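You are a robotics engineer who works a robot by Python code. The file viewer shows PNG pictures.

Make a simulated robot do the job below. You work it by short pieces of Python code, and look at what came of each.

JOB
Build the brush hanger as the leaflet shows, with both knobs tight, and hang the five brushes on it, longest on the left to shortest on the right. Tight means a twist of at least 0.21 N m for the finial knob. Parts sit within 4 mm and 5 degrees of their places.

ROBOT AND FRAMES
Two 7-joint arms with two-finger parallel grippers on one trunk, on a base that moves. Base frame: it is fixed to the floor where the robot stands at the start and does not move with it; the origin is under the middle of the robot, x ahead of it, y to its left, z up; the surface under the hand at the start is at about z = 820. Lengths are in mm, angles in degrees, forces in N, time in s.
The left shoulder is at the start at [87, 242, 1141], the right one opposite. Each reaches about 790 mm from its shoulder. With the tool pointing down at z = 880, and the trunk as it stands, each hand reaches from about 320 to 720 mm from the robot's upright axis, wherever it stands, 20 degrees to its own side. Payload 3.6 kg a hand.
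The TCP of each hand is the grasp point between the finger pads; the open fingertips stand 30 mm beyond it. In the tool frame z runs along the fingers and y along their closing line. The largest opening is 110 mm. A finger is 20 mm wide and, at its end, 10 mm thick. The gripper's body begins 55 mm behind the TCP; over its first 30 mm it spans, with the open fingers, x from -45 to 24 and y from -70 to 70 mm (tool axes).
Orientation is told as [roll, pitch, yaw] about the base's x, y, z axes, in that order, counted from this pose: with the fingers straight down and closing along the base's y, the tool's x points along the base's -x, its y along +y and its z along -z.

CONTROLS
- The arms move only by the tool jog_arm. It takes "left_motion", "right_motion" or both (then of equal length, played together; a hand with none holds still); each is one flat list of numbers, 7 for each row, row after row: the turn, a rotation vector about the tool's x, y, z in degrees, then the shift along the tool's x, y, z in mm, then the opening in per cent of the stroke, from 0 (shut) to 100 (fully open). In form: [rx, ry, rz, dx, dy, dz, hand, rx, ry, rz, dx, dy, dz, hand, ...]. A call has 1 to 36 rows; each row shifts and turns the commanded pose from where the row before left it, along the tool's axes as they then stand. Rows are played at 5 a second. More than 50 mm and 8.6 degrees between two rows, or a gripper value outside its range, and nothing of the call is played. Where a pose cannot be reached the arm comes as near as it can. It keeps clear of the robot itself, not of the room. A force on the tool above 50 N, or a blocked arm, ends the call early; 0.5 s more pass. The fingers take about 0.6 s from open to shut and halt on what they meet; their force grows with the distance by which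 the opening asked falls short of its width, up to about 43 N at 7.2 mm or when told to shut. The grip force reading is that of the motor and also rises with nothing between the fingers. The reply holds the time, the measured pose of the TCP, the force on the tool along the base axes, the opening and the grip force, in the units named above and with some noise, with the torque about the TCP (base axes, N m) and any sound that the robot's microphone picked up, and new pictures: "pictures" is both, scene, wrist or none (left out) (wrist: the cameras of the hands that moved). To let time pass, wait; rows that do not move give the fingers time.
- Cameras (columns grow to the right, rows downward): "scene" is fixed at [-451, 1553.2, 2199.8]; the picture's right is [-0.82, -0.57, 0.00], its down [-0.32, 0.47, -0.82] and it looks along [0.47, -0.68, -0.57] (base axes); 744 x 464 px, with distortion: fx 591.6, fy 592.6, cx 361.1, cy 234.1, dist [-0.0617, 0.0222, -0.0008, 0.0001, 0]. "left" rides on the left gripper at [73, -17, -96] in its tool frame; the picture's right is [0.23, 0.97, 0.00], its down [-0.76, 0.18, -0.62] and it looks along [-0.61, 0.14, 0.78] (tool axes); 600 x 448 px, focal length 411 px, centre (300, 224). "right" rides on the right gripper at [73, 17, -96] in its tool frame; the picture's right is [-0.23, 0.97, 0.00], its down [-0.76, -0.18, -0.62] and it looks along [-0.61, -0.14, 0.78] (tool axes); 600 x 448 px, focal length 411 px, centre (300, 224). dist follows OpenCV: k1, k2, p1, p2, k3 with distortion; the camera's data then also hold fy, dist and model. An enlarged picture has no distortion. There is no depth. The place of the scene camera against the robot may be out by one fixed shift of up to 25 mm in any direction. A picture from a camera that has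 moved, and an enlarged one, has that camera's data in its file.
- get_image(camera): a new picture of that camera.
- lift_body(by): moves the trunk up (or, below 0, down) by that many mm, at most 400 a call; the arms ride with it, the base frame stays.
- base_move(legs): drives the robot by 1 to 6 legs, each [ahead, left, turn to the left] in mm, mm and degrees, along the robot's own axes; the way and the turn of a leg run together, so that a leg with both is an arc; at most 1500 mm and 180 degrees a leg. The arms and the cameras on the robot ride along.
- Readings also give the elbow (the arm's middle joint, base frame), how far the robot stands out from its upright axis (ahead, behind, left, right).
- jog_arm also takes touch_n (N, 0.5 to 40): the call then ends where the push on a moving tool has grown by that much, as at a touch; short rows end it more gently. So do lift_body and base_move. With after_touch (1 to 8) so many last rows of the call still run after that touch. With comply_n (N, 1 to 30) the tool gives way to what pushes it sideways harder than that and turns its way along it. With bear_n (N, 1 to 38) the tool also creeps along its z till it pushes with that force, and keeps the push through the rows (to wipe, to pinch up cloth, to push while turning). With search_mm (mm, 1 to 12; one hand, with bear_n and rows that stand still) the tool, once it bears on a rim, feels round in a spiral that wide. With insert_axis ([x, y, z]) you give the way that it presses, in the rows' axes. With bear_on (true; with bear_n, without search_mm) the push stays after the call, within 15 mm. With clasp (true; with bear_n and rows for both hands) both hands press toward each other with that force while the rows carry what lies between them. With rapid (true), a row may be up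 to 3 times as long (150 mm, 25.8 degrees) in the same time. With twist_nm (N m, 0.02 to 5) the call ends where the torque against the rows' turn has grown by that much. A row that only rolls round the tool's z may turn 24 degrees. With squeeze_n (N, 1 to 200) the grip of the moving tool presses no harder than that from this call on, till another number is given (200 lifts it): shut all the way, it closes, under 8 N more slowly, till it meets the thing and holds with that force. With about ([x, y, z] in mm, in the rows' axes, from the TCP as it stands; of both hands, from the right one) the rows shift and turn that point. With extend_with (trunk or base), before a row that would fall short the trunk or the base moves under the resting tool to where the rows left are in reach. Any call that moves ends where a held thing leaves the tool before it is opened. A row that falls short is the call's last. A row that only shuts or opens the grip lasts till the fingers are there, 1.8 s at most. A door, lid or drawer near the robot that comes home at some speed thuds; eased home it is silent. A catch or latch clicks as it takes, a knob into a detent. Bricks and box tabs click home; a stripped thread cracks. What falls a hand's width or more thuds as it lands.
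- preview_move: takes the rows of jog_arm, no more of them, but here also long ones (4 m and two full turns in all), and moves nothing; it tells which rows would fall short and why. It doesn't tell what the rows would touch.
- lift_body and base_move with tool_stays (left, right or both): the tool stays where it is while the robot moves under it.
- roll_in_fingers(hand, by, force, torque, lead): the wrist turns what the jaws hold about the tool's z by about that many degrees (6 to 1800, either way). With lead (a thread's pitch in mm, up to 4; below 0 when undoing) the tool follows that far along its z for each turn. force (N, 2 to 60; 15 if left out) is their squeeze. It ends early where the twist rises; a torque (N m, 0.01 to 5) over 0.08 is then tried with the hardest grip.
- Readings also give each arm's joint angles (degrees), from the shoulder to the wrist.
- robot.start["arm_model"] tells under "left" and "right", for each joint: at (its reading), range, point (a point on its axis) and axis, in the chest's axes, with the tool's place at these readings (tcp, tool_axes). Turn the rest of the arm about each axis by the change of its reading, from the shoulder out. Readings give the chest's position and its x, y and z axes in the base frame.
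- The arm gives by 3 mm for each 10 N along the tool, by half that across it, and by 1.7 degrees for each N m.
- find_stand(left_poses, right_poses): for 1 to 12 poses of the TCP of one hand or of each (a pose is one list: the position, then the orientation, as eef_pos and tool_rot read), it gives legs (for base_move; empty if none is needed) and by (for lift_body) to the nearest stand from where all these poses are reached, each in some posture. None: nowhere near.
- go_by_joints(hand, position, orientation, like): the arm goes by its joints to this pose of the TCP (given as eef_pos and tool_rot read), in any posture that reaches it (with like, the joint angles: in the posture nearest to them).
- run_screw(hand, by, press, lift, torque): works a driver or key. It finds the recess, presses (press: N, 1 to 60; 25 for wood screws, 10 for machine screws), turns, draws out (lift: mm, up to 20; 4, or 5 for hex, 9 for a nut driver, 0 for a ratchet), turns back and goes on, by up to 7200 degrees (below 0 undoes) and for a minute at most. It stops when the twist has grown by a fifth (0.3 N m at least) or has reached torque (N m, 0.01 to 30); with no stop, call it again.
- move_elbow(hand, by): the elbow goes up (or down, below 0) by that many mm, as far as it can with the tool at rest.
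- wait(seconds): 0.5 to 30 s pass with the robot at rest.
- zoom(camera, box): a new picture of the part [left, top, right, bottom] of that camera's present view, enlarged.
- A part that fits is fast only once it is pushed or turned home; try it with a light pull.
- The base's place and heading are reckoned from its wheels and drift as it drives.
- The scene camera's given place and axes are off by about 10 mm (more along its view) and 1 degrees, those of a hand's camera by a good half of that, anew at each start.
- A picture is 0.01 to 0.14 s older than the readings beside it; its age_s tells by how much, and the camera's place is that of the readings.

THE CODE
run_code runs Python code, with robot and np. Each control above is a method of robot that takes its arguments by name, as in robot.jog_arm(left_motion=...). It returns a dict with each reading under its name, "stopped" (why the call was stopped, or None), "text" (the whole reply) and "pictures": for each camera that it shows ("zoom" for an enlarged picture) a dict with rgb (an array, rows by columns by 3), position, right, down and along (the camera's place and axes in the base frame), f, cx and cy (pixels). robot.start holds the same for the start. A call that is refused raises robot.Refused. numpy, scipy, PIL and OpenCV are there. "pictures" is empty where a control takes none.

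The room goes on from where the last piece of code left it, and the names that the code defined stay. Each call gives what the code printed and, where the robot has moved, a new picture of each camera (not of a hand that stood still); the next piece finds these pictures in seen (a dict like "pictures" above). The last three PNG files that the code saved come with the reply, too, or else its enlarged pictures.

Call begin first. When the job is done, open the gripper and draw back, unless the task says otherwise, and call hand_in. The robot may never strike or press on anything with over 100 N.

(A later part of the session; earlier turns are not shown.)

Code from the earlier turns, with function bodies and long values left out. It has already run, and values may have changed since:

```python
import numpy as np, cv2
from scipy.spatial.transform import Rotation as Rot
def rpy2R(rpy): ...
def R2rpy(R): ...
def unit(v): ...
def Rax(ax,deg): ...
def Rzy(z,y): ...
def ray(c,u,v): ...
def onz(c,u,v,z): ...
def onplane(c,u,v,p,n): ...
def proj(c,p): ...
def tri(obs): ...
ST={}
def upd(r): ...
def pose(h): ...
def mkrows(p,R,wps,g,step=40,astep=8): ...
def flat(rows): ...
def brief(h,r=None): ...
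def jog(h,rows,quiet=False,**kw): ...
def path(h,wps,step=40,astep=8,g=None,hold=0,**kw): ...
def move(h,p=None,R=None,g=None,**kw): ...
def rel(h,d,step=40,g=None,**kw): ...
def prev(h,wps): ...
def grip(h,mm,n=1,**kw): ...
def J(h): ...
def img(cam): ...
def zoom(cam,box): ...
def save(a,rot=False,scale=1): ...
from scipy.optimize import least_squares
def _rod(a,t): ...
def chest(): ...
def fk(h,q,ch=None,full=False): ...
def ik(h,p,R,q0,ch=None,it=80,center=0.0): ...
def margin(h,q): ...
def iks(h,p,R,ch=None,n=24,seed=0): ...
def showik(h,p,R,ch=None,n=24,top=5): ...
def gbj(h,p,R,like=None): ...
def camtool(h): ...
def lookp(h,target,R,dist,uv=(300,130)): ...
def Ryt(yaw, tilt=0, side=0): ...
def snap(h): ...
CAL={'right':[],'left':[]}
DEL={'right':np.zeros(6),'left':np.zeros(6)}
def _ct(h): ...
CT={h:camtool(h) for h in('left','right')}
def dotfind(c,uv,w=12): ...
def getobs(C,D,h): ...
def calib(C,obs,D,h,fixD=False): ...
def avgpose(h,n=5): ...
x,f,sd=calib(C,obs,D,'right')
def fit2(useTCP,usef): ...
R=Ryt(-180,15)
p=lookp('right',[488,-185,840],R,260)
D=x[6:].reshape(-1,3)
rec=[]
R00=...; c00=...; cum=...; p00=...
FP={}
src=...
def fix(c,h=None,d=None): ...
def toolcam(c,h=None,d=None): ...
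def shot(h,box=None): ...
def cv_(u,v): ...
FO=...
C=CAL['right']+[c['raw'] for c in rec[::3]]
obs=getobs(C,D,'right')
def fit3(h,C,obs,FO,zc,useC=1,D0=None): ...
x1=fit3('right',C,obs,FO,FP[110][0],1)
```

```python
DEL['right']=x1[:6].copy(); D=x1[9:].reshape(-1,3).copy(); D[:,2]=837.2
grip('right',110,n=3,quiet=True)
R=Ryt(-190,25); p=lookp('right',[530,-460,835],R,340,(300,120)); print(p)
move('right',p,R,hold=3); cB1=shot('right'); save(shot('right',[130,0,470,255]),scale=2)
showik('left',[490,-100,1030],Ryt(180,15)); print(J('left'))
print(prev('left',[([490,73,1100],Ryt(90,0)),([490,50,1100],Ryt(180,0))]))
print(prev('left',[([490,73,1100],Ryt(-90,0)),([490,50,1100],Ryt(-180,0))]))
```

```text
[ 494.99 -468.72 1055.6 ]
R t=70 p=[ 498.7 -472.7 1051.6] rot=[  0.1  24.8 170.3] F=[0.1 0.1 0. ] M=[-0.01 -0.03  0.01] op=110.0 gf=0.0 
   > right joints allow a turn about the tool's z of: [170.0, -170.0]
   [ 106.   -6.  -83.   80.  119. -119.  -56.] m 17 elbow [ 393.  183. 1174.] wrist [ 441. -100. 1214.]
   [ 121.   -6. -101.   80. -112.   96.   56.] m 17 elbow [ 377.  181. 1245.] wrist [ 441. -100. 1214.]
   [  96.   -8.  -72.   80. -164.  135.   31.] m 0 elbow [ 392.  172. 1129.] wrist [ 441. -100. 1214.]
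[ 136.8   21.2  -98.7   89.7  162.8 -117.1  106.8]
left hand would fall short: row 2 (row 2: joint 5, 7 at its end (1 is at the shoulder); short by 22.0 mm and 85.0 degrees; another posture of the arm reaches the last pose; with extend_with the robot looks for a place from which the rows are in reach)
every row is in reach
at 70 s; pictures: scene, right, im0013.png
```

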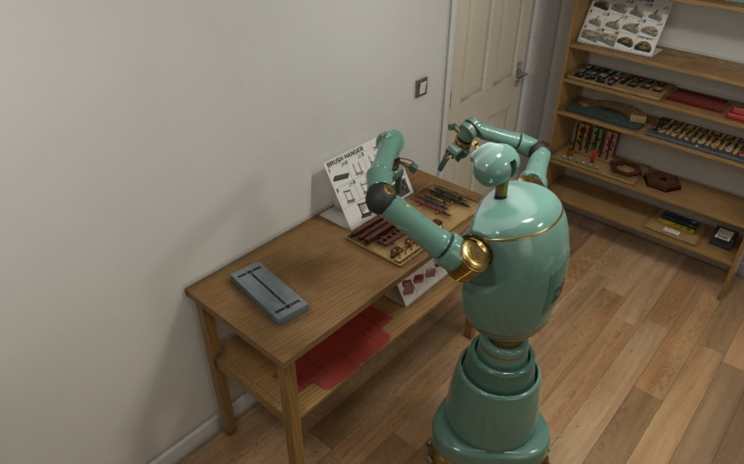

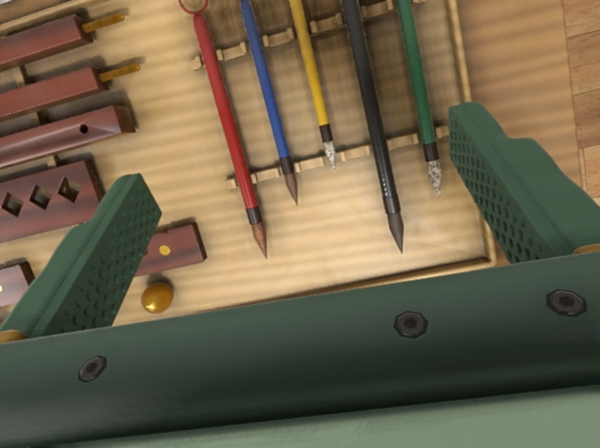

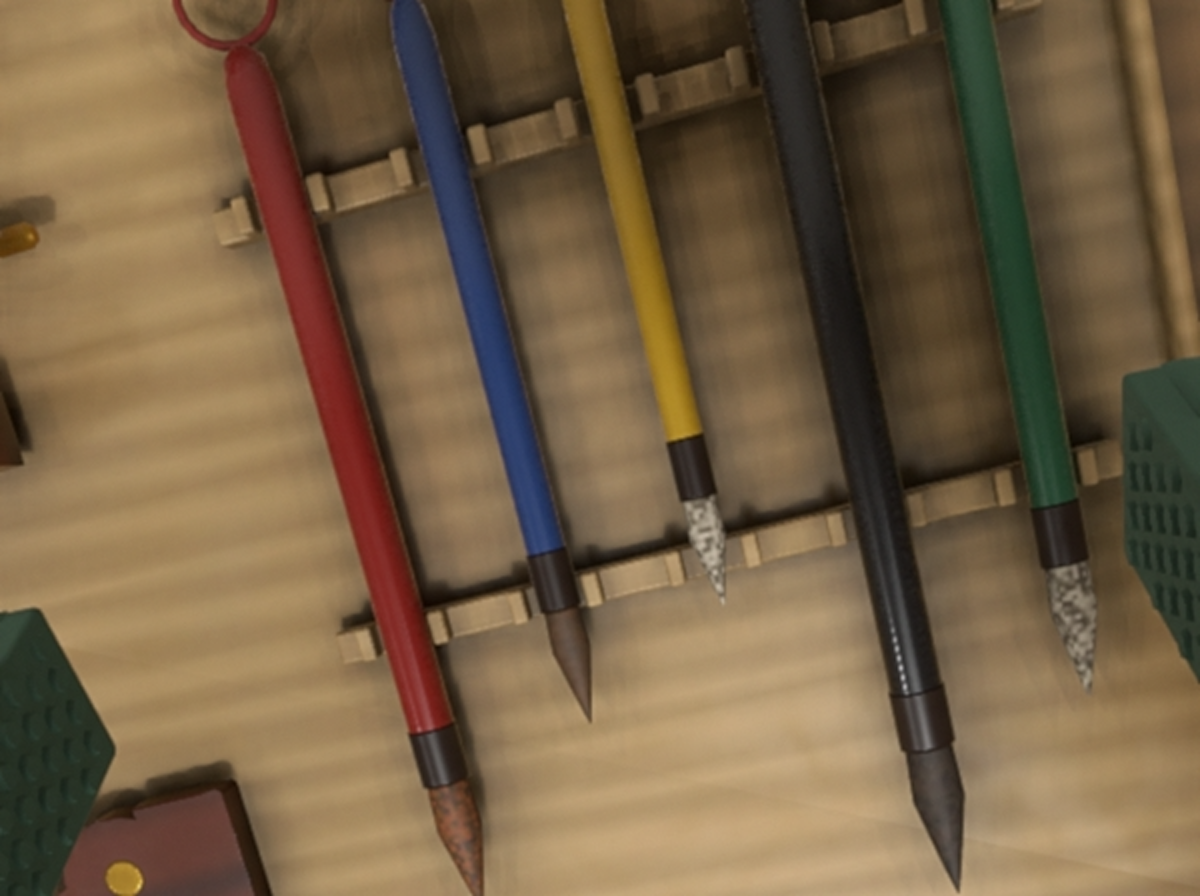

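```python
move('right',[400,-480,1130],Ryt(-180,0))
tg=[495,-130,838]
for yaw,tilt,side,dist,uv in [(0,10,0,330,(300,130)),(-45,20,-10,330,(300,130)),(-90,10,0,270,(300,130)),(-90,0,0,400,(300,100)),(-135,15,10,320,(300,130)),(-180,15,0,260,(300,130)),(-180,10,0,420,(300,80)),(-180,25,-10,320,(300,170)),(-225,15,0,320,(300,130)),(-260,10,0,300,(300,130))]:
    R=Ryt(yaw,tilt,side); p=lookp('left',tg,R,dist,uv)
    if p[2]<955 or p[0]>600: print('skip',p); continue
    t=prev('left',[(p,R)])
    if 'every row is in reach' not in t: print(yaw,t); continue
    r=move('left',p,R,hold=3,quiet=True); print(p,pose('left')[0],J('left'))
    CAL['left'].append(snap('left'))
ims=[c['rgb'] for c in CAL['left']]
while len(ims)%3: ims.append(ims[0]*0)
save(np.vstack([np.hstack(ims[i:i+3]) for i in range(0,len(ims),3)]))
```

```text
R t=72 p=[ 396.  -475.5 1132.6] rot=[ -0.1   0.4 179.9] F=[-0.5  0.5  0. ] M=[ 0.   -0.01 -0.03] op=110.0 gf=0.1 
   > right joints allow a turn about the tool's z of: [220.0, -130.0]
[ 465.05 -145.54 1047.96] [ 463.3 -144.8 1048.4] [ 112.1  -19.3  -90.    48.9  151.4 -120.9  110.8]
-45 left hand would fall short: row 1 (row 1: joint 2 at its end (1 is at the shoulder); short by 22.0 mm and 42.0 degrees; no clear posture reaches the last pose from here; it does with the base 0.0 mm ahead and -100.0 to the left and the trunk moved by -150.0; it does with the tool turned by [-22.0, -20.0, -5.0] degrees about the base axes; with extend_with the robot looks for a place from which the rows are in reach)
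[ 485.37 -115.54  990.29] [ 485.8 -116.3  991.6] [  97.9  -19.   -79.    53.6  130.5 -137.6   33.3]
[ 478.3   -58.88 1113.63] [ 474.2  -61.5 1112.6] [ 111.1   -2.4  -73.6   73.4  147.9 -138.    40.7]
-135 left hand would fall short: row 1 (row 1: joint 2 at its end (1 is at the shoulder); short by 35.0 mm and 14.0 degrees; no clear posture reaches the last pose from here; it does with the base 100.0 mm ahead and 0.0 to the left; it does with the tool turned by [1.0, -29.0, -9.0] degrees about the base axes; with extend_with the robot looks for a place from which the rows are in reach)
[ 494.4  -121.36  981.17] [ 497.4 -118.4  981.3] [  86.5  -11.8  -69.9   74.8  103.7 -132.8  -54.2]
[ 503.34 -115.6  1144.78] [ 504.2 -117.9 1147.7] [ 113.   -15.7  -67.9   55.9  133.8 -139.8  -55.9]
[ 501.68  -78.7  1030.85] [ 502.2  -79.2 1027.9] [  89.8    2.5  -70.2   95.8   97.7 -121.1  -57. ]
[ 512.22 -126.64 1039.97] [ 509.8 -123.  1040.2] [  91.4   -9.2  -63.2   73.4  108.6 -126.  -106.3]
[ 511.25 -149.68 1019.12] [ 512.3 -151.9 1019. ] [  89.4  -18.5  -57.4   56.3  107.8 -128.5 -147.8]
at 90 s; pictures: scene, right, left, im0014.png
```

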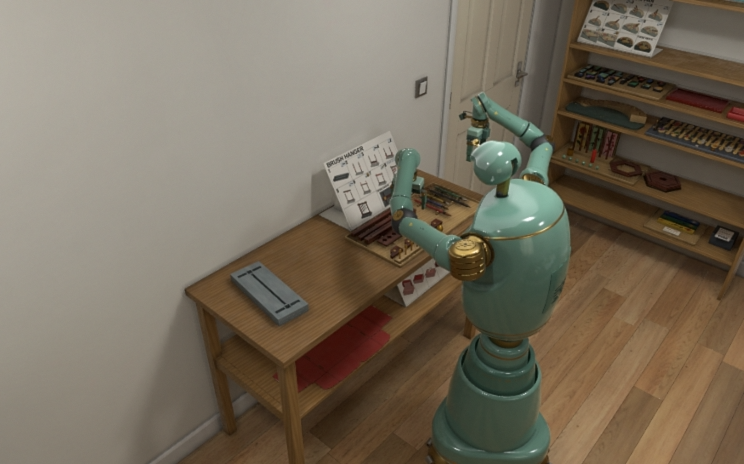

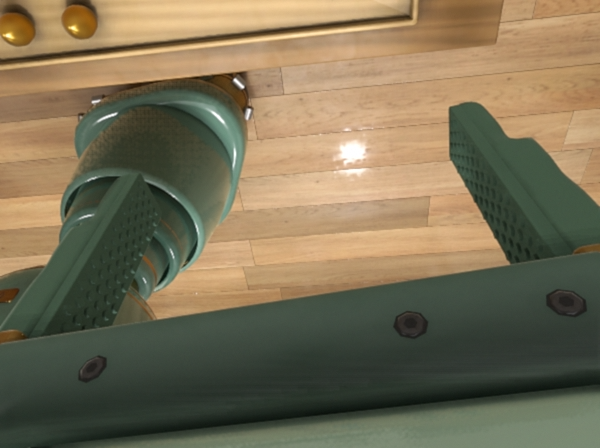

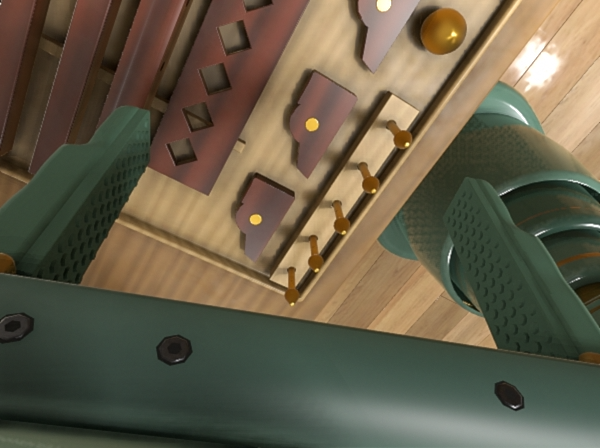

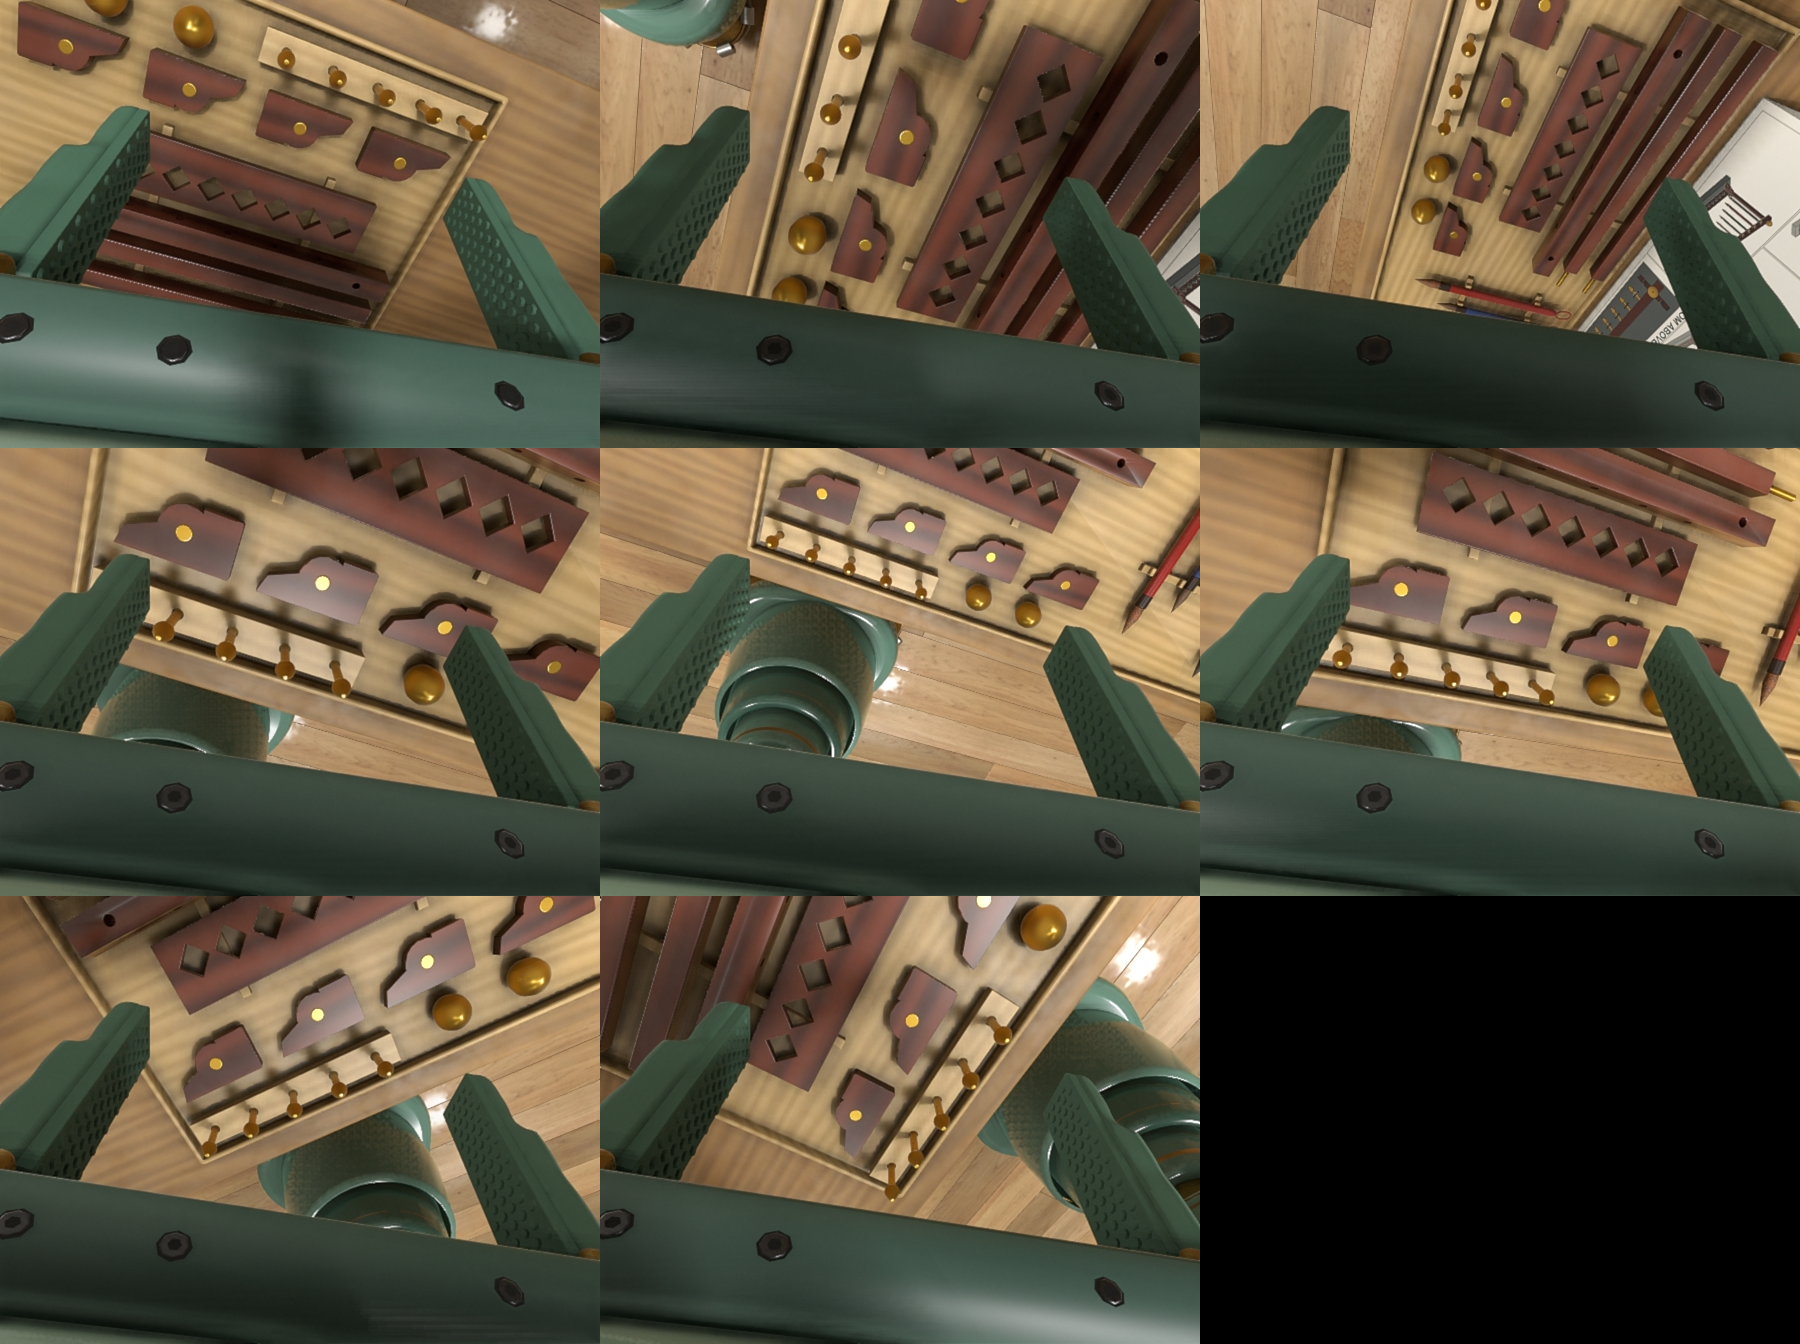

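```python
path('left',[([520,0,1080],Ryt(-220,10)),([580,150,1050],Ryt(-180,20))],hold=2)
FPL={}
for mm in (110,70,30):
    grip('left',mm,n=5,quiet=True); print(ST['left_opening'])
    FPL[mm]=(zoom('left',[130,80,490,260]),ST['left_opening'])
grip('left',110,n=4,quiet=True)
save(np.vstack([np.hstack([FPL[110][0]['rgb'],FPL[70][0]['rgb']]),np.hstack([FPL[30][0]['rgb'],FPL[30][0]['rgb']*0])]),scale=1.5)
```

```text
L t=93 p=[ 577.4  151.6 1051.2] rot=[  -0.2   19.8 -180. ] F=[-0.5  0.4  0.3] M=[ 0.    0.   -0.04] op=109.8 gf=0.1 
   > left joints allow a turn about the tool's z of: [110.0, -260.0]
109.8
70.1
30.0
at 98 s; pictures: scene, left, im0015.png
```

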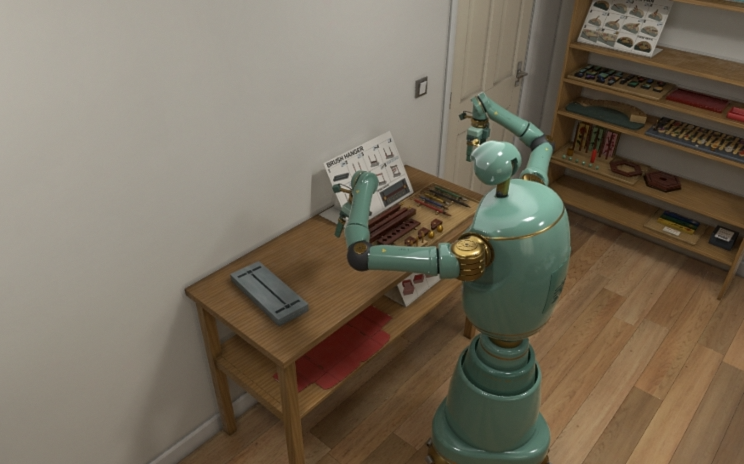

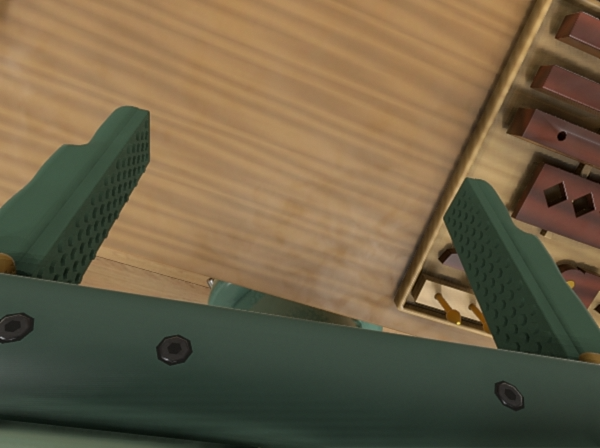

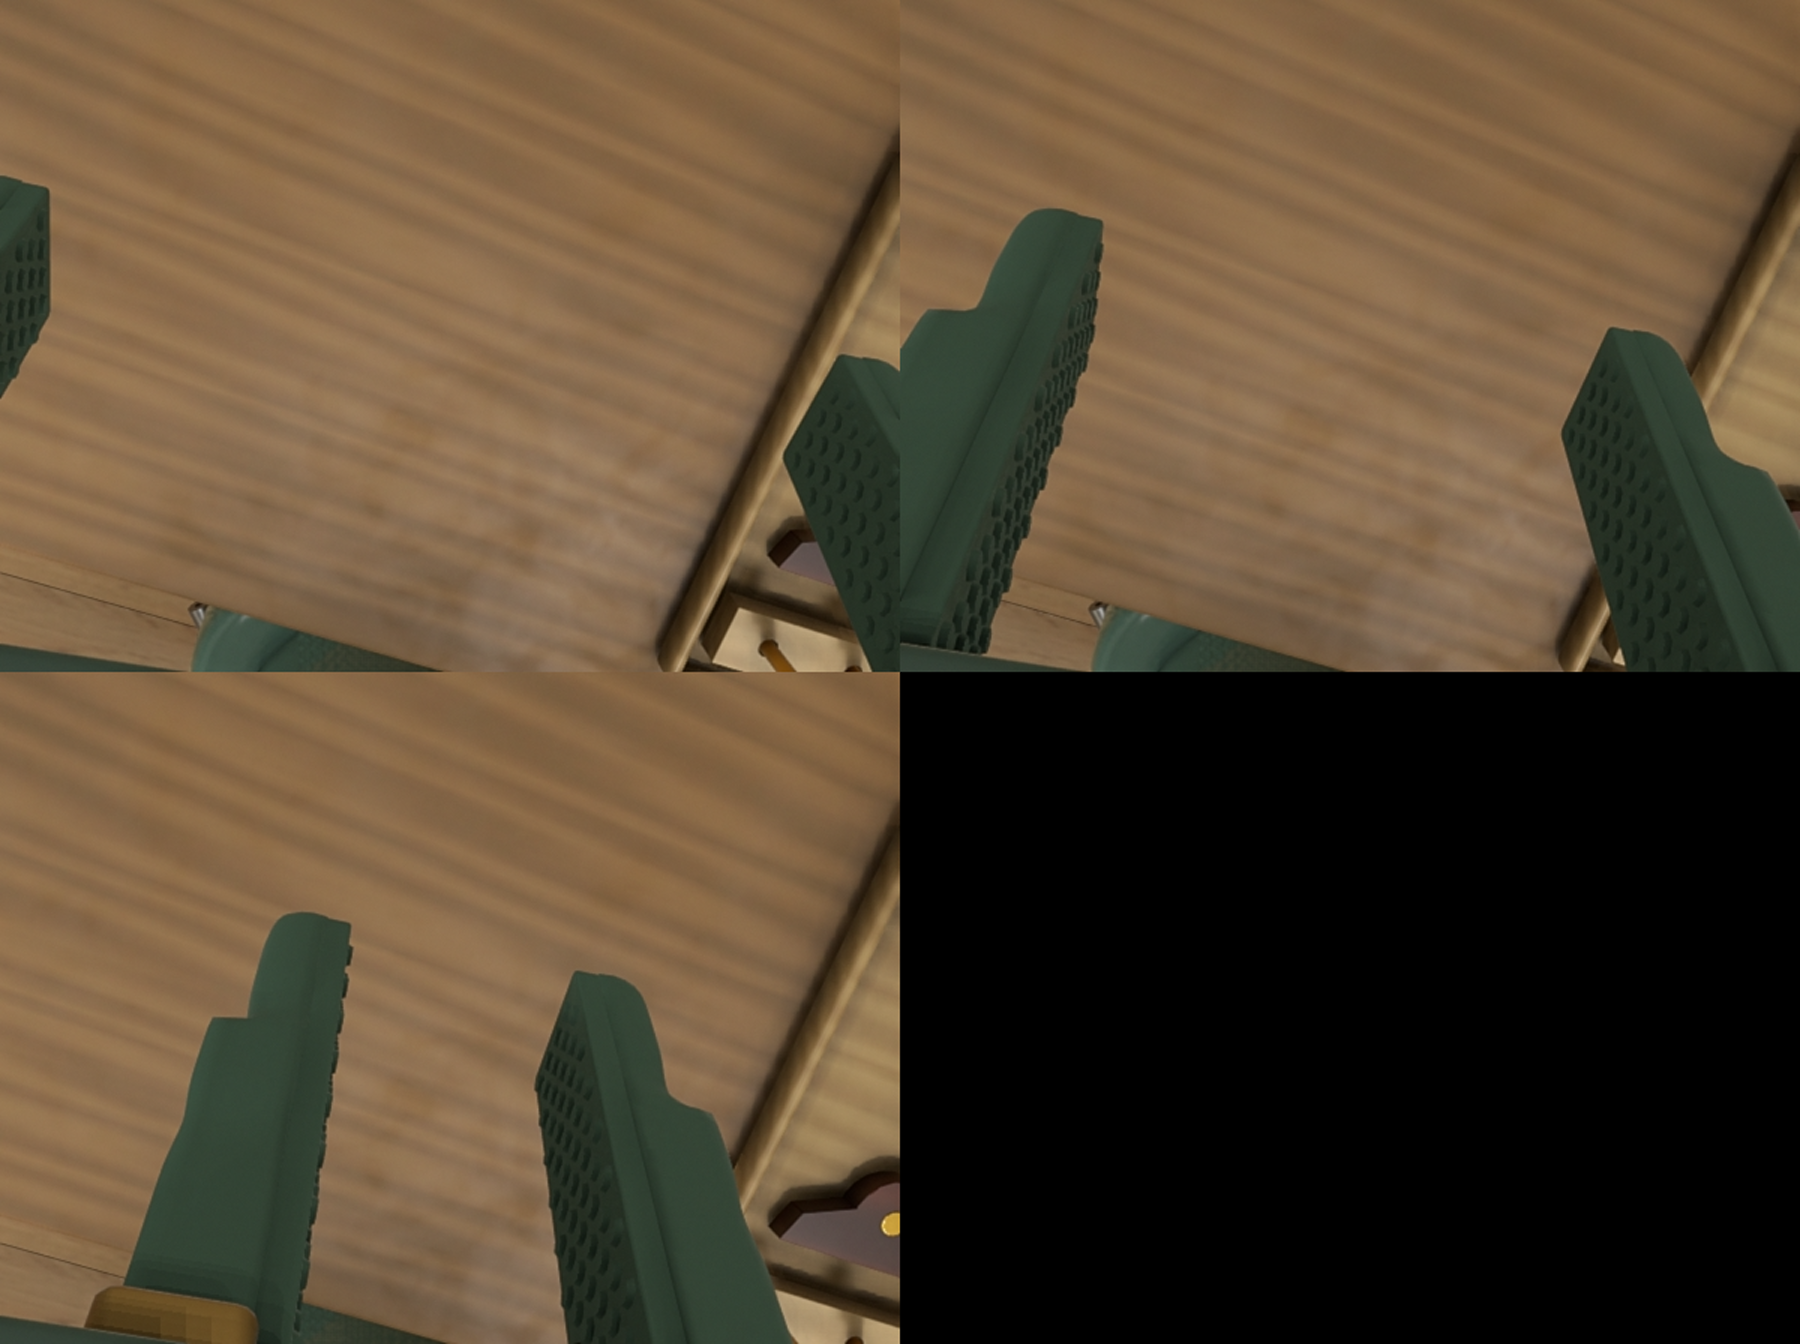

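```python
FOL=[(109.8,1,-1,cv_(49,188)),(109.8,1,1,cv_(841,354)),(109.8,-1,1,cv_(783,458)),(70.1,1,-1,cv_(1103,219)),(70.1,1,1,cv_(1611,327)),(70.1,-1,1,cv_(1561,433)),(30,1,-1,cv_(351,923)),(30,1,1,cv_(576,970)),(30,-1,1,cv_(535,1082))]
CLf=CAL['left']
xl=fit3('left',CLf,getobs(CLf,D,'left'),FOL,FPL[110][0],0); DEL['left']=xl[:6].copy()
obsl=getobs(CLf,D,'left'); print(len(obsl))
xl=fit3('left',CLf,obsl,FOL,FPL[110][0],1); 
xl=fit3('left',CLf,obsl,FOL,FPL[110][0],1,0.5); DEL['left']=xl[:6].copy()
print(DEL)
BV=[]
for yaw,tilt,dist,tg in [(0,0,400,[740,430,850]),(-90,0,400,[700,440,850])]:
    R=Ryt(yaw,tilt); p=lookp('left',tg,R,dist); print(p,prev('left',[([600,300,1100],Ryt(-90,0)),(p,R)]))
```

```text
[-2.12 -0.41 -1.03  0.11 -0.57  0.03  9.68  0.77 30.01] 
 sd [0.86 1.16 0.78 0.43 0.31 0.13 0.1  0.14 0.69] 
 [[ 473.13 -310.69  837.2 ]
 [ 484.18 -224.02  837.2 ]
 [ 495.44 -136.83  837.2 ]
 [ 506.85  -49.66  837.2 ]] 0.0 [-0.2  -0.46 -0.23 -0.04 -0.51 -0.34 -0.34  0.45  0.17 -0.19  0.38  0.69  0.61  0.07 -0.2   0.13  0.33 -0.3 ]
25
[-1.58 -1.47 -1.34 -0.33 -0.76 -0.06  9.72  0.78 29.93] 
 sd [0.26 0.63 0.71 0.16 0.09 0.09 0.09 0.14 0.65] 
 [[ 472.42 -309.4   836.96]
 [ 483.57 -222.82  837.25]
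 [ 495.03 -136.1   837.2 ]
 [ 506.48  -49.2   837.28]] 0.4223917231050407 [-0.12 -0.42 -0.01 -0.   -0.61 -0.38 -0.36  0.46  0.26 -0.17  0.26  0.63  0.54  0.07 -0.19  0.13  0.25 -0.38]
[-1.72 -1.16 -1.77 -0.29 -0.71 -0.07  9.72  0.84 29.67] 
 sd [0.23 0.57 0.58 0.11 0.08 0.08 0.09 0.13 0.57] 
 [[ 472.92 -310.34  837.01]
 [ 483.89 -223.56  837.05]
 [ 495.22 -136.44  837.17]
 [ 506.64  -49.41  837.27]] 0.623586863615104 [ 0.05 -0.54 -0.24  0.11 -0.8  -0.36 -0.34  0.37  0.24 -0.07  0.24  0.65  0.4   0.01 -0.01  0.23  0.4  -0.37]
{'right': array([ 3.66,  2.13, -5.06,  0.29, -0.29, -0.12]), 'left': array([-1.72, -1.16, -1.77, -0.29, -0.71, -0.07])}
[ 644.57  407.55 1114.68] left hand would fall short: row 2 (row 2: the arm is stretched; short by 5.0 mm and 3.0 degrees; no clear posture reaches the last pose from here; it does with the base 100.0 mm ahead and 0.0 to the left; it does with the tool turned by [0.0, -15.0, 0.0] degrees about the base axes; with extend_with the robot looks for a place from which the rows are in reach)
[ 677.55  535.43 1114.68] left hand would fall short: row 2 (row 2: the arm is stretched; short by 126.0 mm and 0.0 degrees; no clear posture reaches the last pose from here; it does with the base 200.0 mm ahead and 0.0 to the left; with extend_with the robot looks for a place from which the rows are in reach)
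at 98 s; pictures: scene
```

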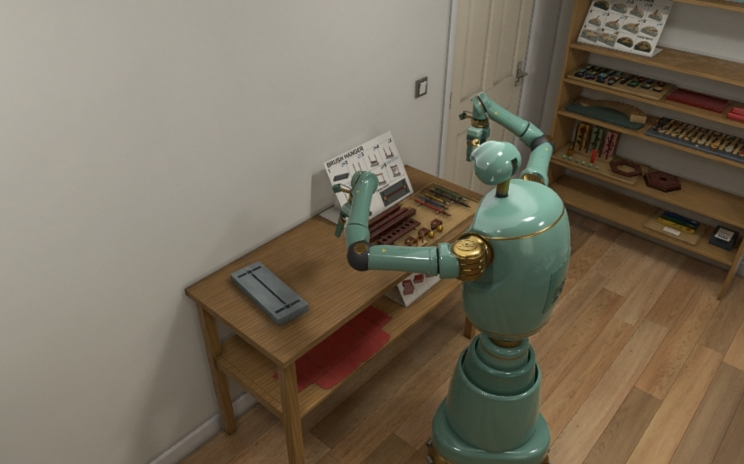

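```python
BV=[]
for yaw,tilt,dist,tg in [(-150,55,400,[720,430,850]),(-190,50,330,[700,440,850]),(-120,60,330,[740,430,850])]:
    R=Ryt(yaw,tilt); p=lookp('left',tg,R,dist); t=prev('left',[(p,R)]); print(p,t)
    if 'every row' in t:
        move('left',p,R,hold=3); BV.append((shot('left'),shot('left',[130,0,470,255])))
for b in BV: save(b[1],scale=2)
```

```text
[ 568.41  368.4  1079.99] every row is in reach
L t=100 p=[ 570.7  367.9 1080.6] rot=[   0.5   54.6 -149.6] F=[0.3 0.1 0.3] M=[ 0.01 -0.03  0.01] op=109.8 gf=0.1 
   > left joints allow a turn about the tool's z of: [110.0, -330.0]
[ 592.39  474.76 1030.09] every row is in reach
L t=102 p=[ 593.3  477.2 1028.4] rot=[ -0.2  50.  169.8] F=[-0.5  0.   0.3] M=[ 0.01 -0.03 -0.01] op=109.8 gf=0.1 
   > left joints allow a turn about the tool's z of: [10.0, -330.0]
[ 655.75  315.16 1007.9 ] every row is in reach
L t=105 p=[ 654.5  314.7 1008.9] rot=[   0.    60.3 -119.8] F=[ 0.2 -0.9  0.5] M=[0.03 0.   0.01] op=109.8 gf=0.0 
   > left joints allow a turn about the tool's z of: [140.0, -280.0]
at 105 s; pictures: scene, left, im0016.png, im0017.png, im0018.png
```

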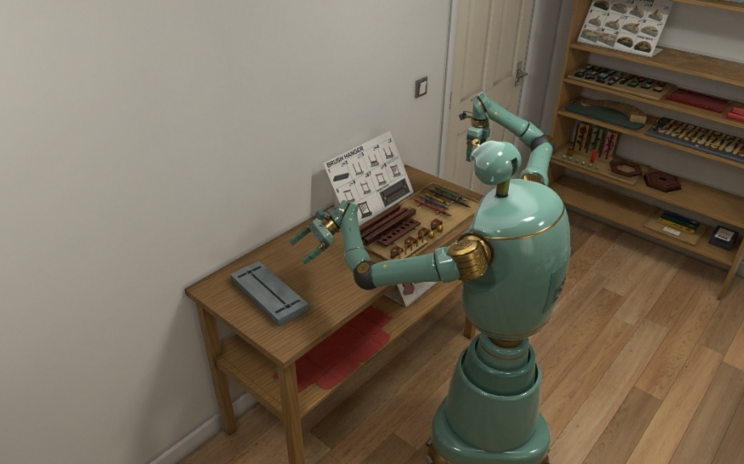

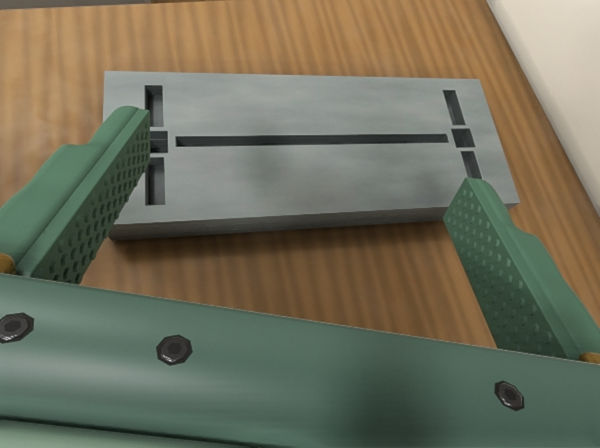

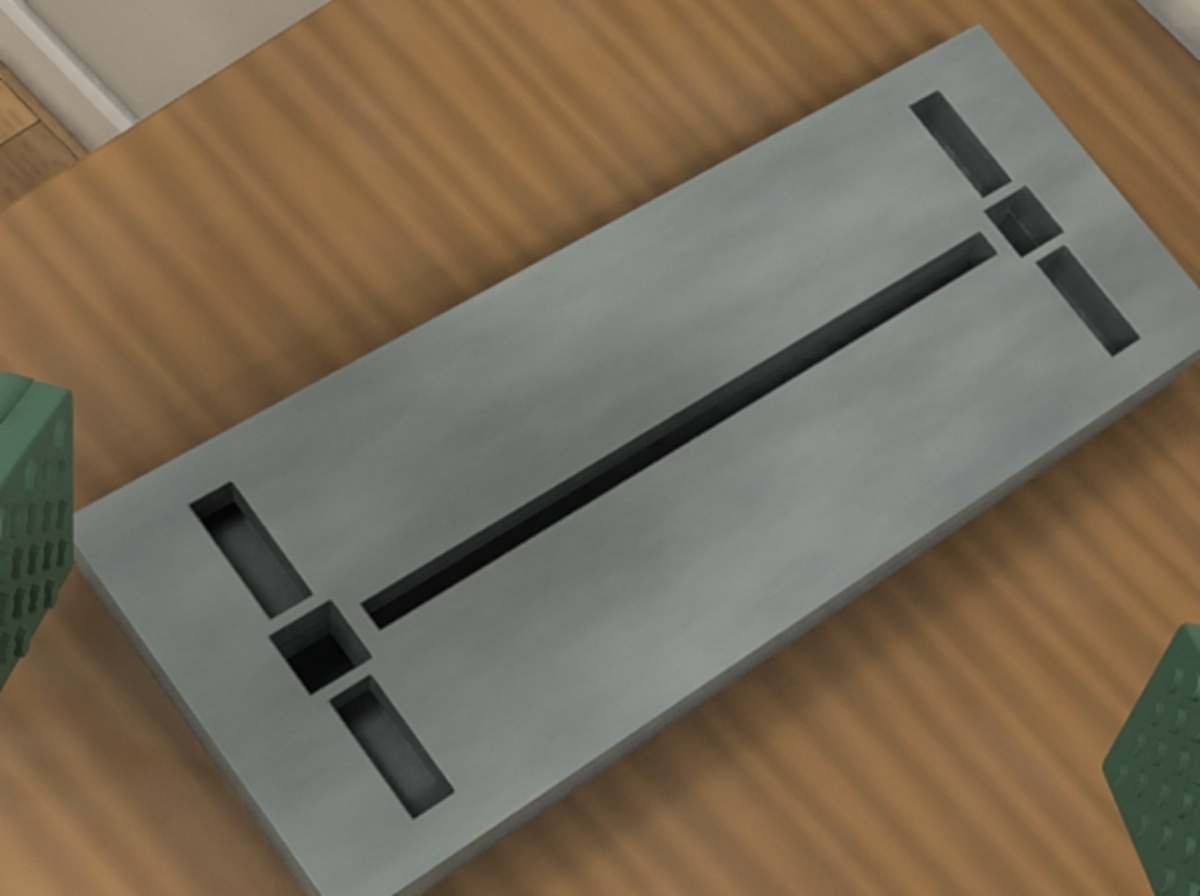

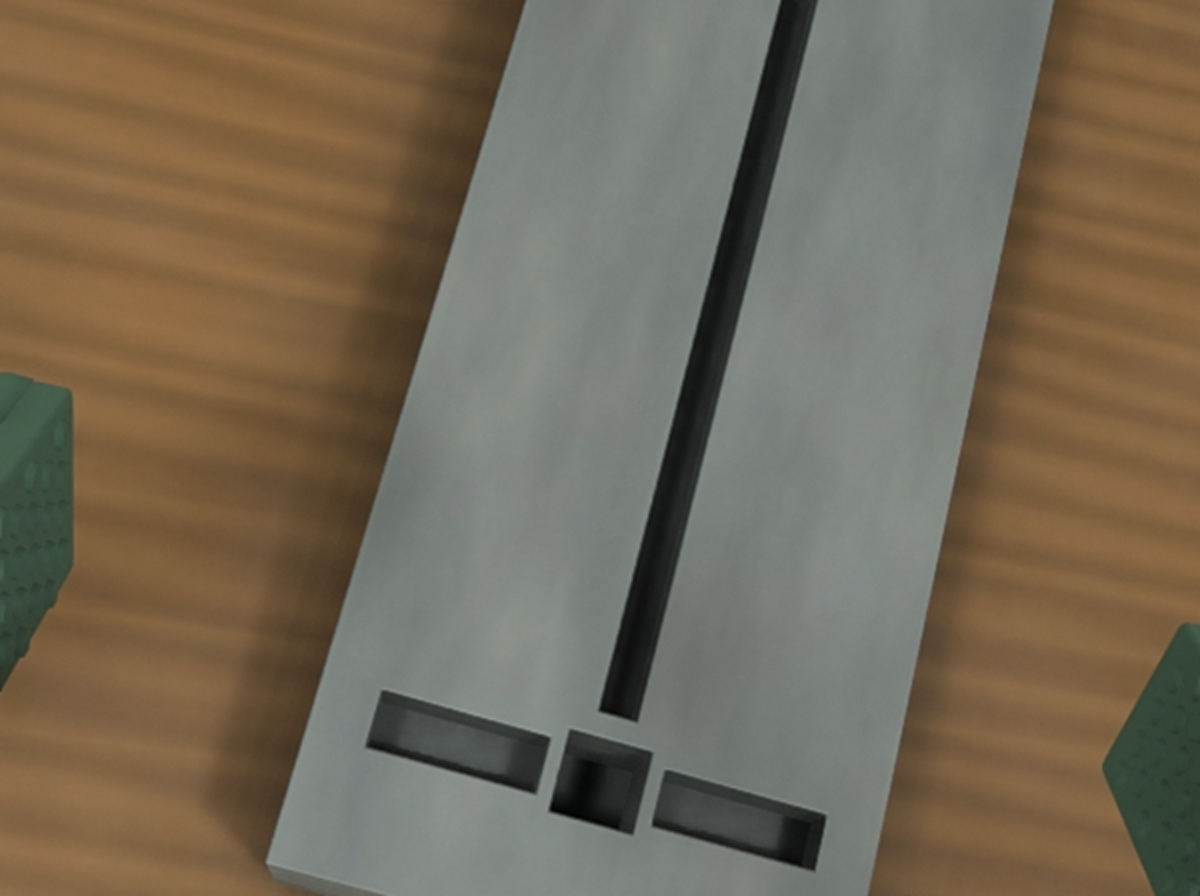

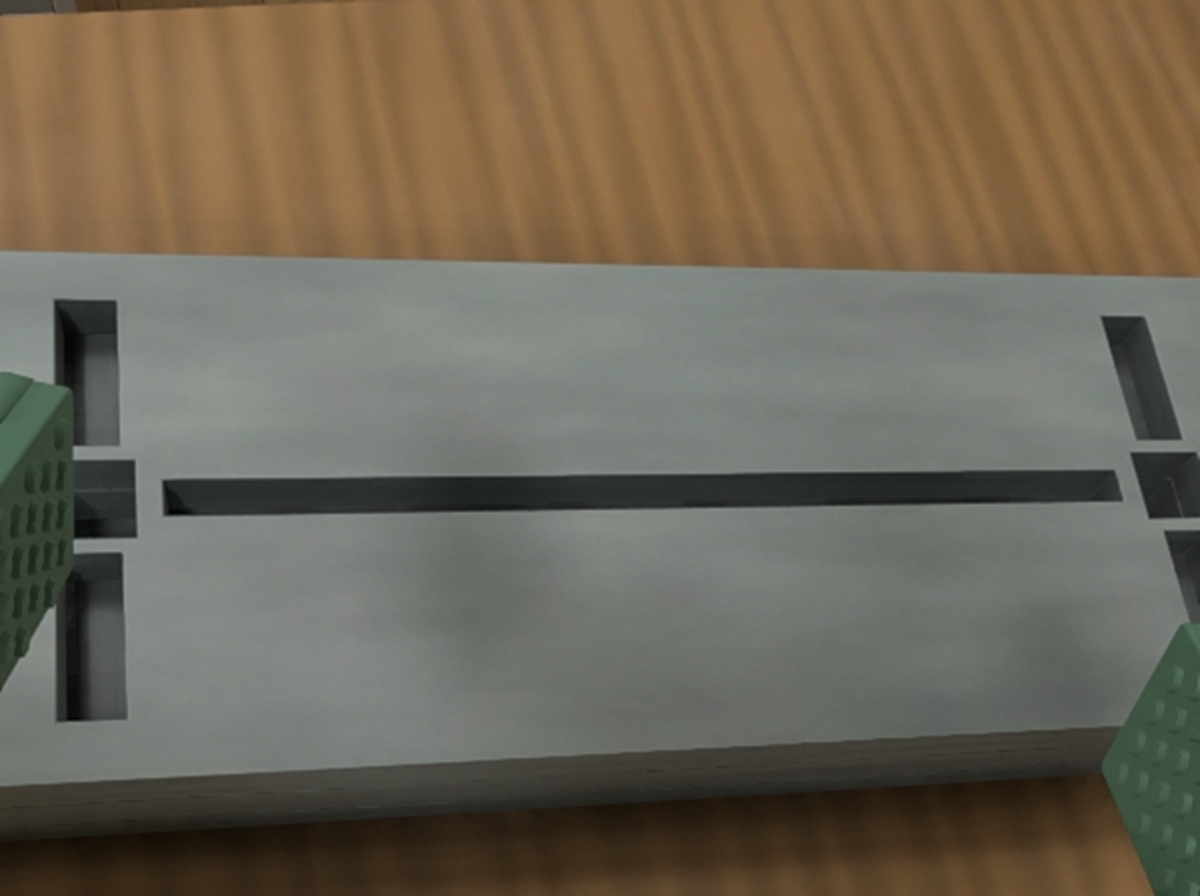

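```python
def s2(c,u,v,s=2): return (c,(u+.5)/s-.5,(v+.5)/s-.5)
a,b,c_=BV[0][1],BV[1][1],BV[2][1]
pts={
'slotA_out_near':[s2(a,189,505),s2(b,366,747),s2(c_,54,299)],
'slotA_out_far':[s2(a,233,481),s2(b,382,690),s2(c_,117,301)],
'slotA_in_far':[s2(a,312,595),s2(b,550,737),s2(c_,120,445)],
'slotB_in_far':[s2(a,372,675),s2(b,666,770),s2(c_,123,553)],
'slotB_out_far':[s2(a,454,792),s2(b,827,815),s2(c_,127,718)],
'slotB_out_near':[s2(a,414,818),s2(b,816,871),s2(c_,56,721)],
'm_far_A':[s2(a,331,600),s2(b,569,729),s2(c_,136,460)],
'm_far_B':[s2(a,371,657),s2(b,653,752),s2(c_,137,537)],
'm_near_A':[s2(a,269,637),s2(b,549,811)],
'm_near_B':[s2(a,311,694),s2(b,634,835)],
'g_A':[s2(a,361,603),s2(b,599,711),s2(c_,163,479)],
'g_B':[s2(a,380,629),s2(b,638,721),s2(c_,164,516)],
'g2_A':[s2(a,980,232),s2(c_,1114,470)],
'g2_B':[s2(a,997,253),s2(c_,1123,501)],
'm2_nearA':[s2(a,984,211),s2(c_,1130,452)],
'm2_nearB':[s2(a,1021,257),s2(c_,1149,519)],
'cornerA':[s2(a,73,516),s2(b,266,862)],
'corner2A':[s2(a,979,24),(BV[2][0],479,79)],
}
BP={}
for k,o in pts.items(): BP[k],e=tri(o); print(k,BP[k],e)
```

```text
slotA_out_near [632.84 499.3  852.39] [0.45 0.06 0.44]
slotA_out_far [645.19 496.07 851.86] [0.42 0.13 0.46]
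slotA_in_far [635.38 461.18 851.83] [0.69 0.15 0.6 ]
slotB_in_far [628.71 436.42 852.15] [0.5  0.16 0.64]
slotB_out_far [619.   401.61 852.22] [0.69 0.22 0.76]
slotB_out_near [606.89 404.8  853.11] [0.2  0.15 0.35]
m_far_A [637.41 456.99 851.54] [0.56 0.08 0.63]
m_far_B [632.35 439.33 852.22] [0.61 0.2  0.57]
m_near_A [619.58 461.54 851.3 ] [0.2 0.2]
m_near_B [614.49 443.86 852.93] [0.01 0.01]
g_A [641.26 450.62 852.55] [0.36 0.15 0.5 ]
g_B [639.05 442.37 852.62] [0.28 0.11 0.3 ]
g2_A [851.8  392.26 853.45] [0.58 0.58]
g2_B [850.61 384.47 852.36] [0.54 0.54]
m2_nearA [858.15 395.34 854.02] [0.52 0.52]
m2_nearB [854.77 378.22 852.38] [0.42 0.42]
cornerA [610.83 518.83 849.32] [1.44 1.44]
corner2A [914.59 434.29 853.21] [0.67 0.67]
at 105 s; pictures: none, as the robot has not moved
```

```python
src=r'''
from scipy.ndimage import map_coordinates, gaussian_filter
def _im(c):
    if '_g' not in c: c['_g']=gaussian_filter(np.sqrt(c['rgb'].astype(float)+4)*16,(0.8,0.8,0))
    return c['_g']
def depth(c,p): return (np.array(p)-c['position'])@c['along']
def gripmask(c):
    a=cv2.GaussianBlur(c['rgb'].astype(np.float32),(0,0),1.2)
    m=(a[...,1]>a[...,0]*1.17+1)&(a[...,1]>a[...,2]*1.02)
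    m=cv2.morphologyEx(m.astype(np.uint8),cv2.MORPH_CLOSE,np.ones((9,9),np.uint8))
    return cv2.dilate(m,np.ones((9,9),np.uint8))>0
def findedges(c,segs,w,sp=8,thr=3.0):
    # segs: list of (A,B,pol); pol=+1: brighter on the left-normal side, 0 any
    g=_im(c); H,W=g.shape[:2]; out=[]
    if '_m' not in c: c['_m']=gripmask(c) if not c.get('nomask') else np.zeros((H,W),bool)
    for k,s in enumerate(segs):
        if s is None: continue
        A,B=np.array(s[0]),np.array(s[1]); 
        if depth(c,A)<10 or depth(c,B)<10: continue
        a,b=proj(c,A),proj(c,B); L=np.linalg.norm(b-a)
        if L<6: continue
        t=(b-a)/L; n=np.array([-t[1],t[0]]); N=int(min(max(2,L/sp),150))
        pol=0
        if len(s)>2 and s[2] is not None: pol=np.sign((proj(c,A+np.array(s[2])*.5)-a)@n)
        for f in (np.arange(N)+.5)/N*(1-4/L)+2/L:
            q=a+(b-a)*f
            if not(3<q[0]<W-4 and 3<q[1]<H-4) or c['_m'][int(q[1]),int(q[0])]: continue
            o=np.arange(-w-1,w+1.01,.5); pr=0
            for dt in(-1.5,0,1.5):
                xy=q+dt*t+o[:,None]*n
                pr=pr+np.stack([map_coordinates(g[...,ch],[xy[:,1],xy[:,0]],order=1,mode='nearest') for ch in range(3)],1)/3
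            d=pr[2:]-pr[:-2]; m=d.mean(1)*pol if pol else np.linalg.norm(d,axis=1)/1.73
            oo=o[1:-1]; i=int(np.argmax(m*(1-.25*(oo/w)**2)))
            while 0<i<len(m)-1 and m[i]<max(m[i-1],m[i+1]): i+=1 if m[i+1]>m[i-1] else -1
            if i==0 or i==len(m)-1 or m[i]<thr: continue
            den=m[i-1]-2*m[i]+m[i+1]; sub=0.5*(m[i-1]-m[i+1])/den if den<0 else 0
            e=q+n*(oo[i]+sub*.5)
            if not(0<=e[0]<W and 0<=e[1]<H) or c['_m'][int(e[1]),int(e[0])]: continue
            out.append((k,*e))
    return np.array(out).reshape(-1,3)
def segres(c,segs,E):
    if len(E)==0: return np.zeros(0)
    k=E[:,0].astype(int); A=np.array([segs[i][0] for i in k]); B=np.array([segs[i][1] for i in k])
    a,b=proj(c,A),proj(c,B); t=b-a; t/=np.linalg.norm(t,axis=1)[:,None]
    return (E[:,1]-a[:,0])*-t[:,1]+(E[:,2]-a[:,1])*t[:,0]
def efit(cams,model,x0,sig,ws=(8,4,2.5),sp=8,thr=3.,verbose=True):
    # model(x,i)->segments for camera i ; sig: prior sd (0 = fixed)
    x0=np.array(x0,float); sig=np.array(sig,float); fr=sig>0; x=x0.copy()
    for w in ws:
        Es=[findedges(c,model(x,i),w,sp,thr) for i,c in enumerate(cams)]
        def res(y):
            xx=x0.copy(); xx[fr]=y
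            r=np.concatenate([segres(c,model(xx,i),Es[i]) for i,c in enumerate(cams)]); s=max(.6,w/5)
            return np.r_[np.sign(r)*np.sqrt(np.log1p((r/s)**2))*s/.8,(y-x0[fr])/sig[fr]]
        s=least_squares(res,x[fr]); x[fr]=s.x
    r=np.concatenate([segres(c,model(x,i),Es[i]) for i,c in enumerate(cams)])
    sd=np.zeros(len(x)); sd[fr]=np.sqrt(np.diag(np.linalg.pinv(s.jac.T@s.jac)))
    efit.sd=sd; efit.n=len(r); efit.med=np.median(np.abs(r)) if len(r) else 9; efit.Es=Es
    if verbose: print('fit',x,'n',[len(e) for e in Es],'med %.2f'%efit.med,'sd',sd[fr])
    return x
def draw(c,segs=(),pts=(),scale=2,col=(0,255,255),E=None,im=None):
    if im is None: im=cv2.resize(np.ascontiguousarray(c['rgb']).astype(np.uint8),None,fx=scale,fy=scale,interpolation=cv2.INTER_CUBIC)
    f=lambda p:tuple(int(v) for v in np.clip(((proj(c,p)+.5)*scale-.5)*16,-1e7,1e7))
    for s in segs:
        if s is not None and depth(c,s[0])>5 and depth(c,s[1])>5: cv2.line(im,f(s[0]),f(s[1]),col,1,cv2.LINE_AA,4)
    for p in pts:
        if depth(c,p)>5: cv2.circle(im,f(p),48,(255,0,255),1,cv2.LINE_AA,4)
    if E is not None:
        for e in E: cv2.circle(im,(int((e[1]+.5)*scale),int((e[2]+.5)*scale)),1,(255,255,0),-1)
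    return im
def xf(segs,R,t): return [None if s is None else (R@s[0]+t,R@s[1]+t,None if len(s)<3 or s[2] is None else R@np.array(s[2],float)) for s in segs]
def rect(u0,u1,v0,v1,z=0,hole=True):
    P=np.array([[u0,v0,z],[u1,v0,z],[u1,v1,z],[u0,v1,z]],float); N=[[0,-1,0],[1,0,0],[0,1,0],[-1,0,0]]
    return [(P[i],P[(i+1)%4],np.array(N[i],float) if hole else None) for i in range(4)]
def basesegs(d,outer=True):
    sp,m,gl,gw,s0,s1,sw,L,W=d; S_=rect(-gl/2,gl/2,-gw/2,gw/2)
    for u in(-sp/2,sp/2):
        S_+=rect(u-m/2,u+m/2,-m/2,m/2)+rect(u-sw/2,u+sw/2,s0,s1)+rect(u-sw/2,u+sw/2,-s1,-s0)
    if outer: S_+=rect(-L/2,L/2,-W/2,W/2,hole=False)
    return S_
Rz=lambda a:Rax([0,0,1],a)
'''
open('/workdir/h7.py','w').write(src); exec(src)
def bm(x,i):
    off=np.zeros(3) if i==0 else x[13+3*(i-1):16+3*(i-1)]
    return xf(basesegs(x[4:13]),Rz(x[3]),x[:3]+off)
cams=[a,b,c_]
x0=np.r_[745.5,418.5,852.3,-15.3,248,18.4,218.6,8.5,13,49,12.6,315,122,np.zeros(6)]
xb=efit(cams,bm,x0,[5,5,2,3]+[3]*7+[8,8]+[1]*6,ws=(14,8,4,2.5))
for i in range(3): save(draw(cams[i],bm(xb,i),scale=1.5))
```

```text
fit [745.37 417.47 852.42 -15.34 248.65  18.24 219.35   8.56  12.57  48.97  12.57 318.17 123.03   0.36   0.28   0.79   0.88   0.17   0.41] n [374, 284, 355] med 0.11 sd [0.73 0.17 1.17 0.01 0.85 0.12 0.78 0.06 0.1  0.19 0.08 1.09 0.42 0.16 0.45 0.27 0.29 0.3  0.29]
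at 105 s; pictures: im0019.png, im0020.png, im0021.png
```

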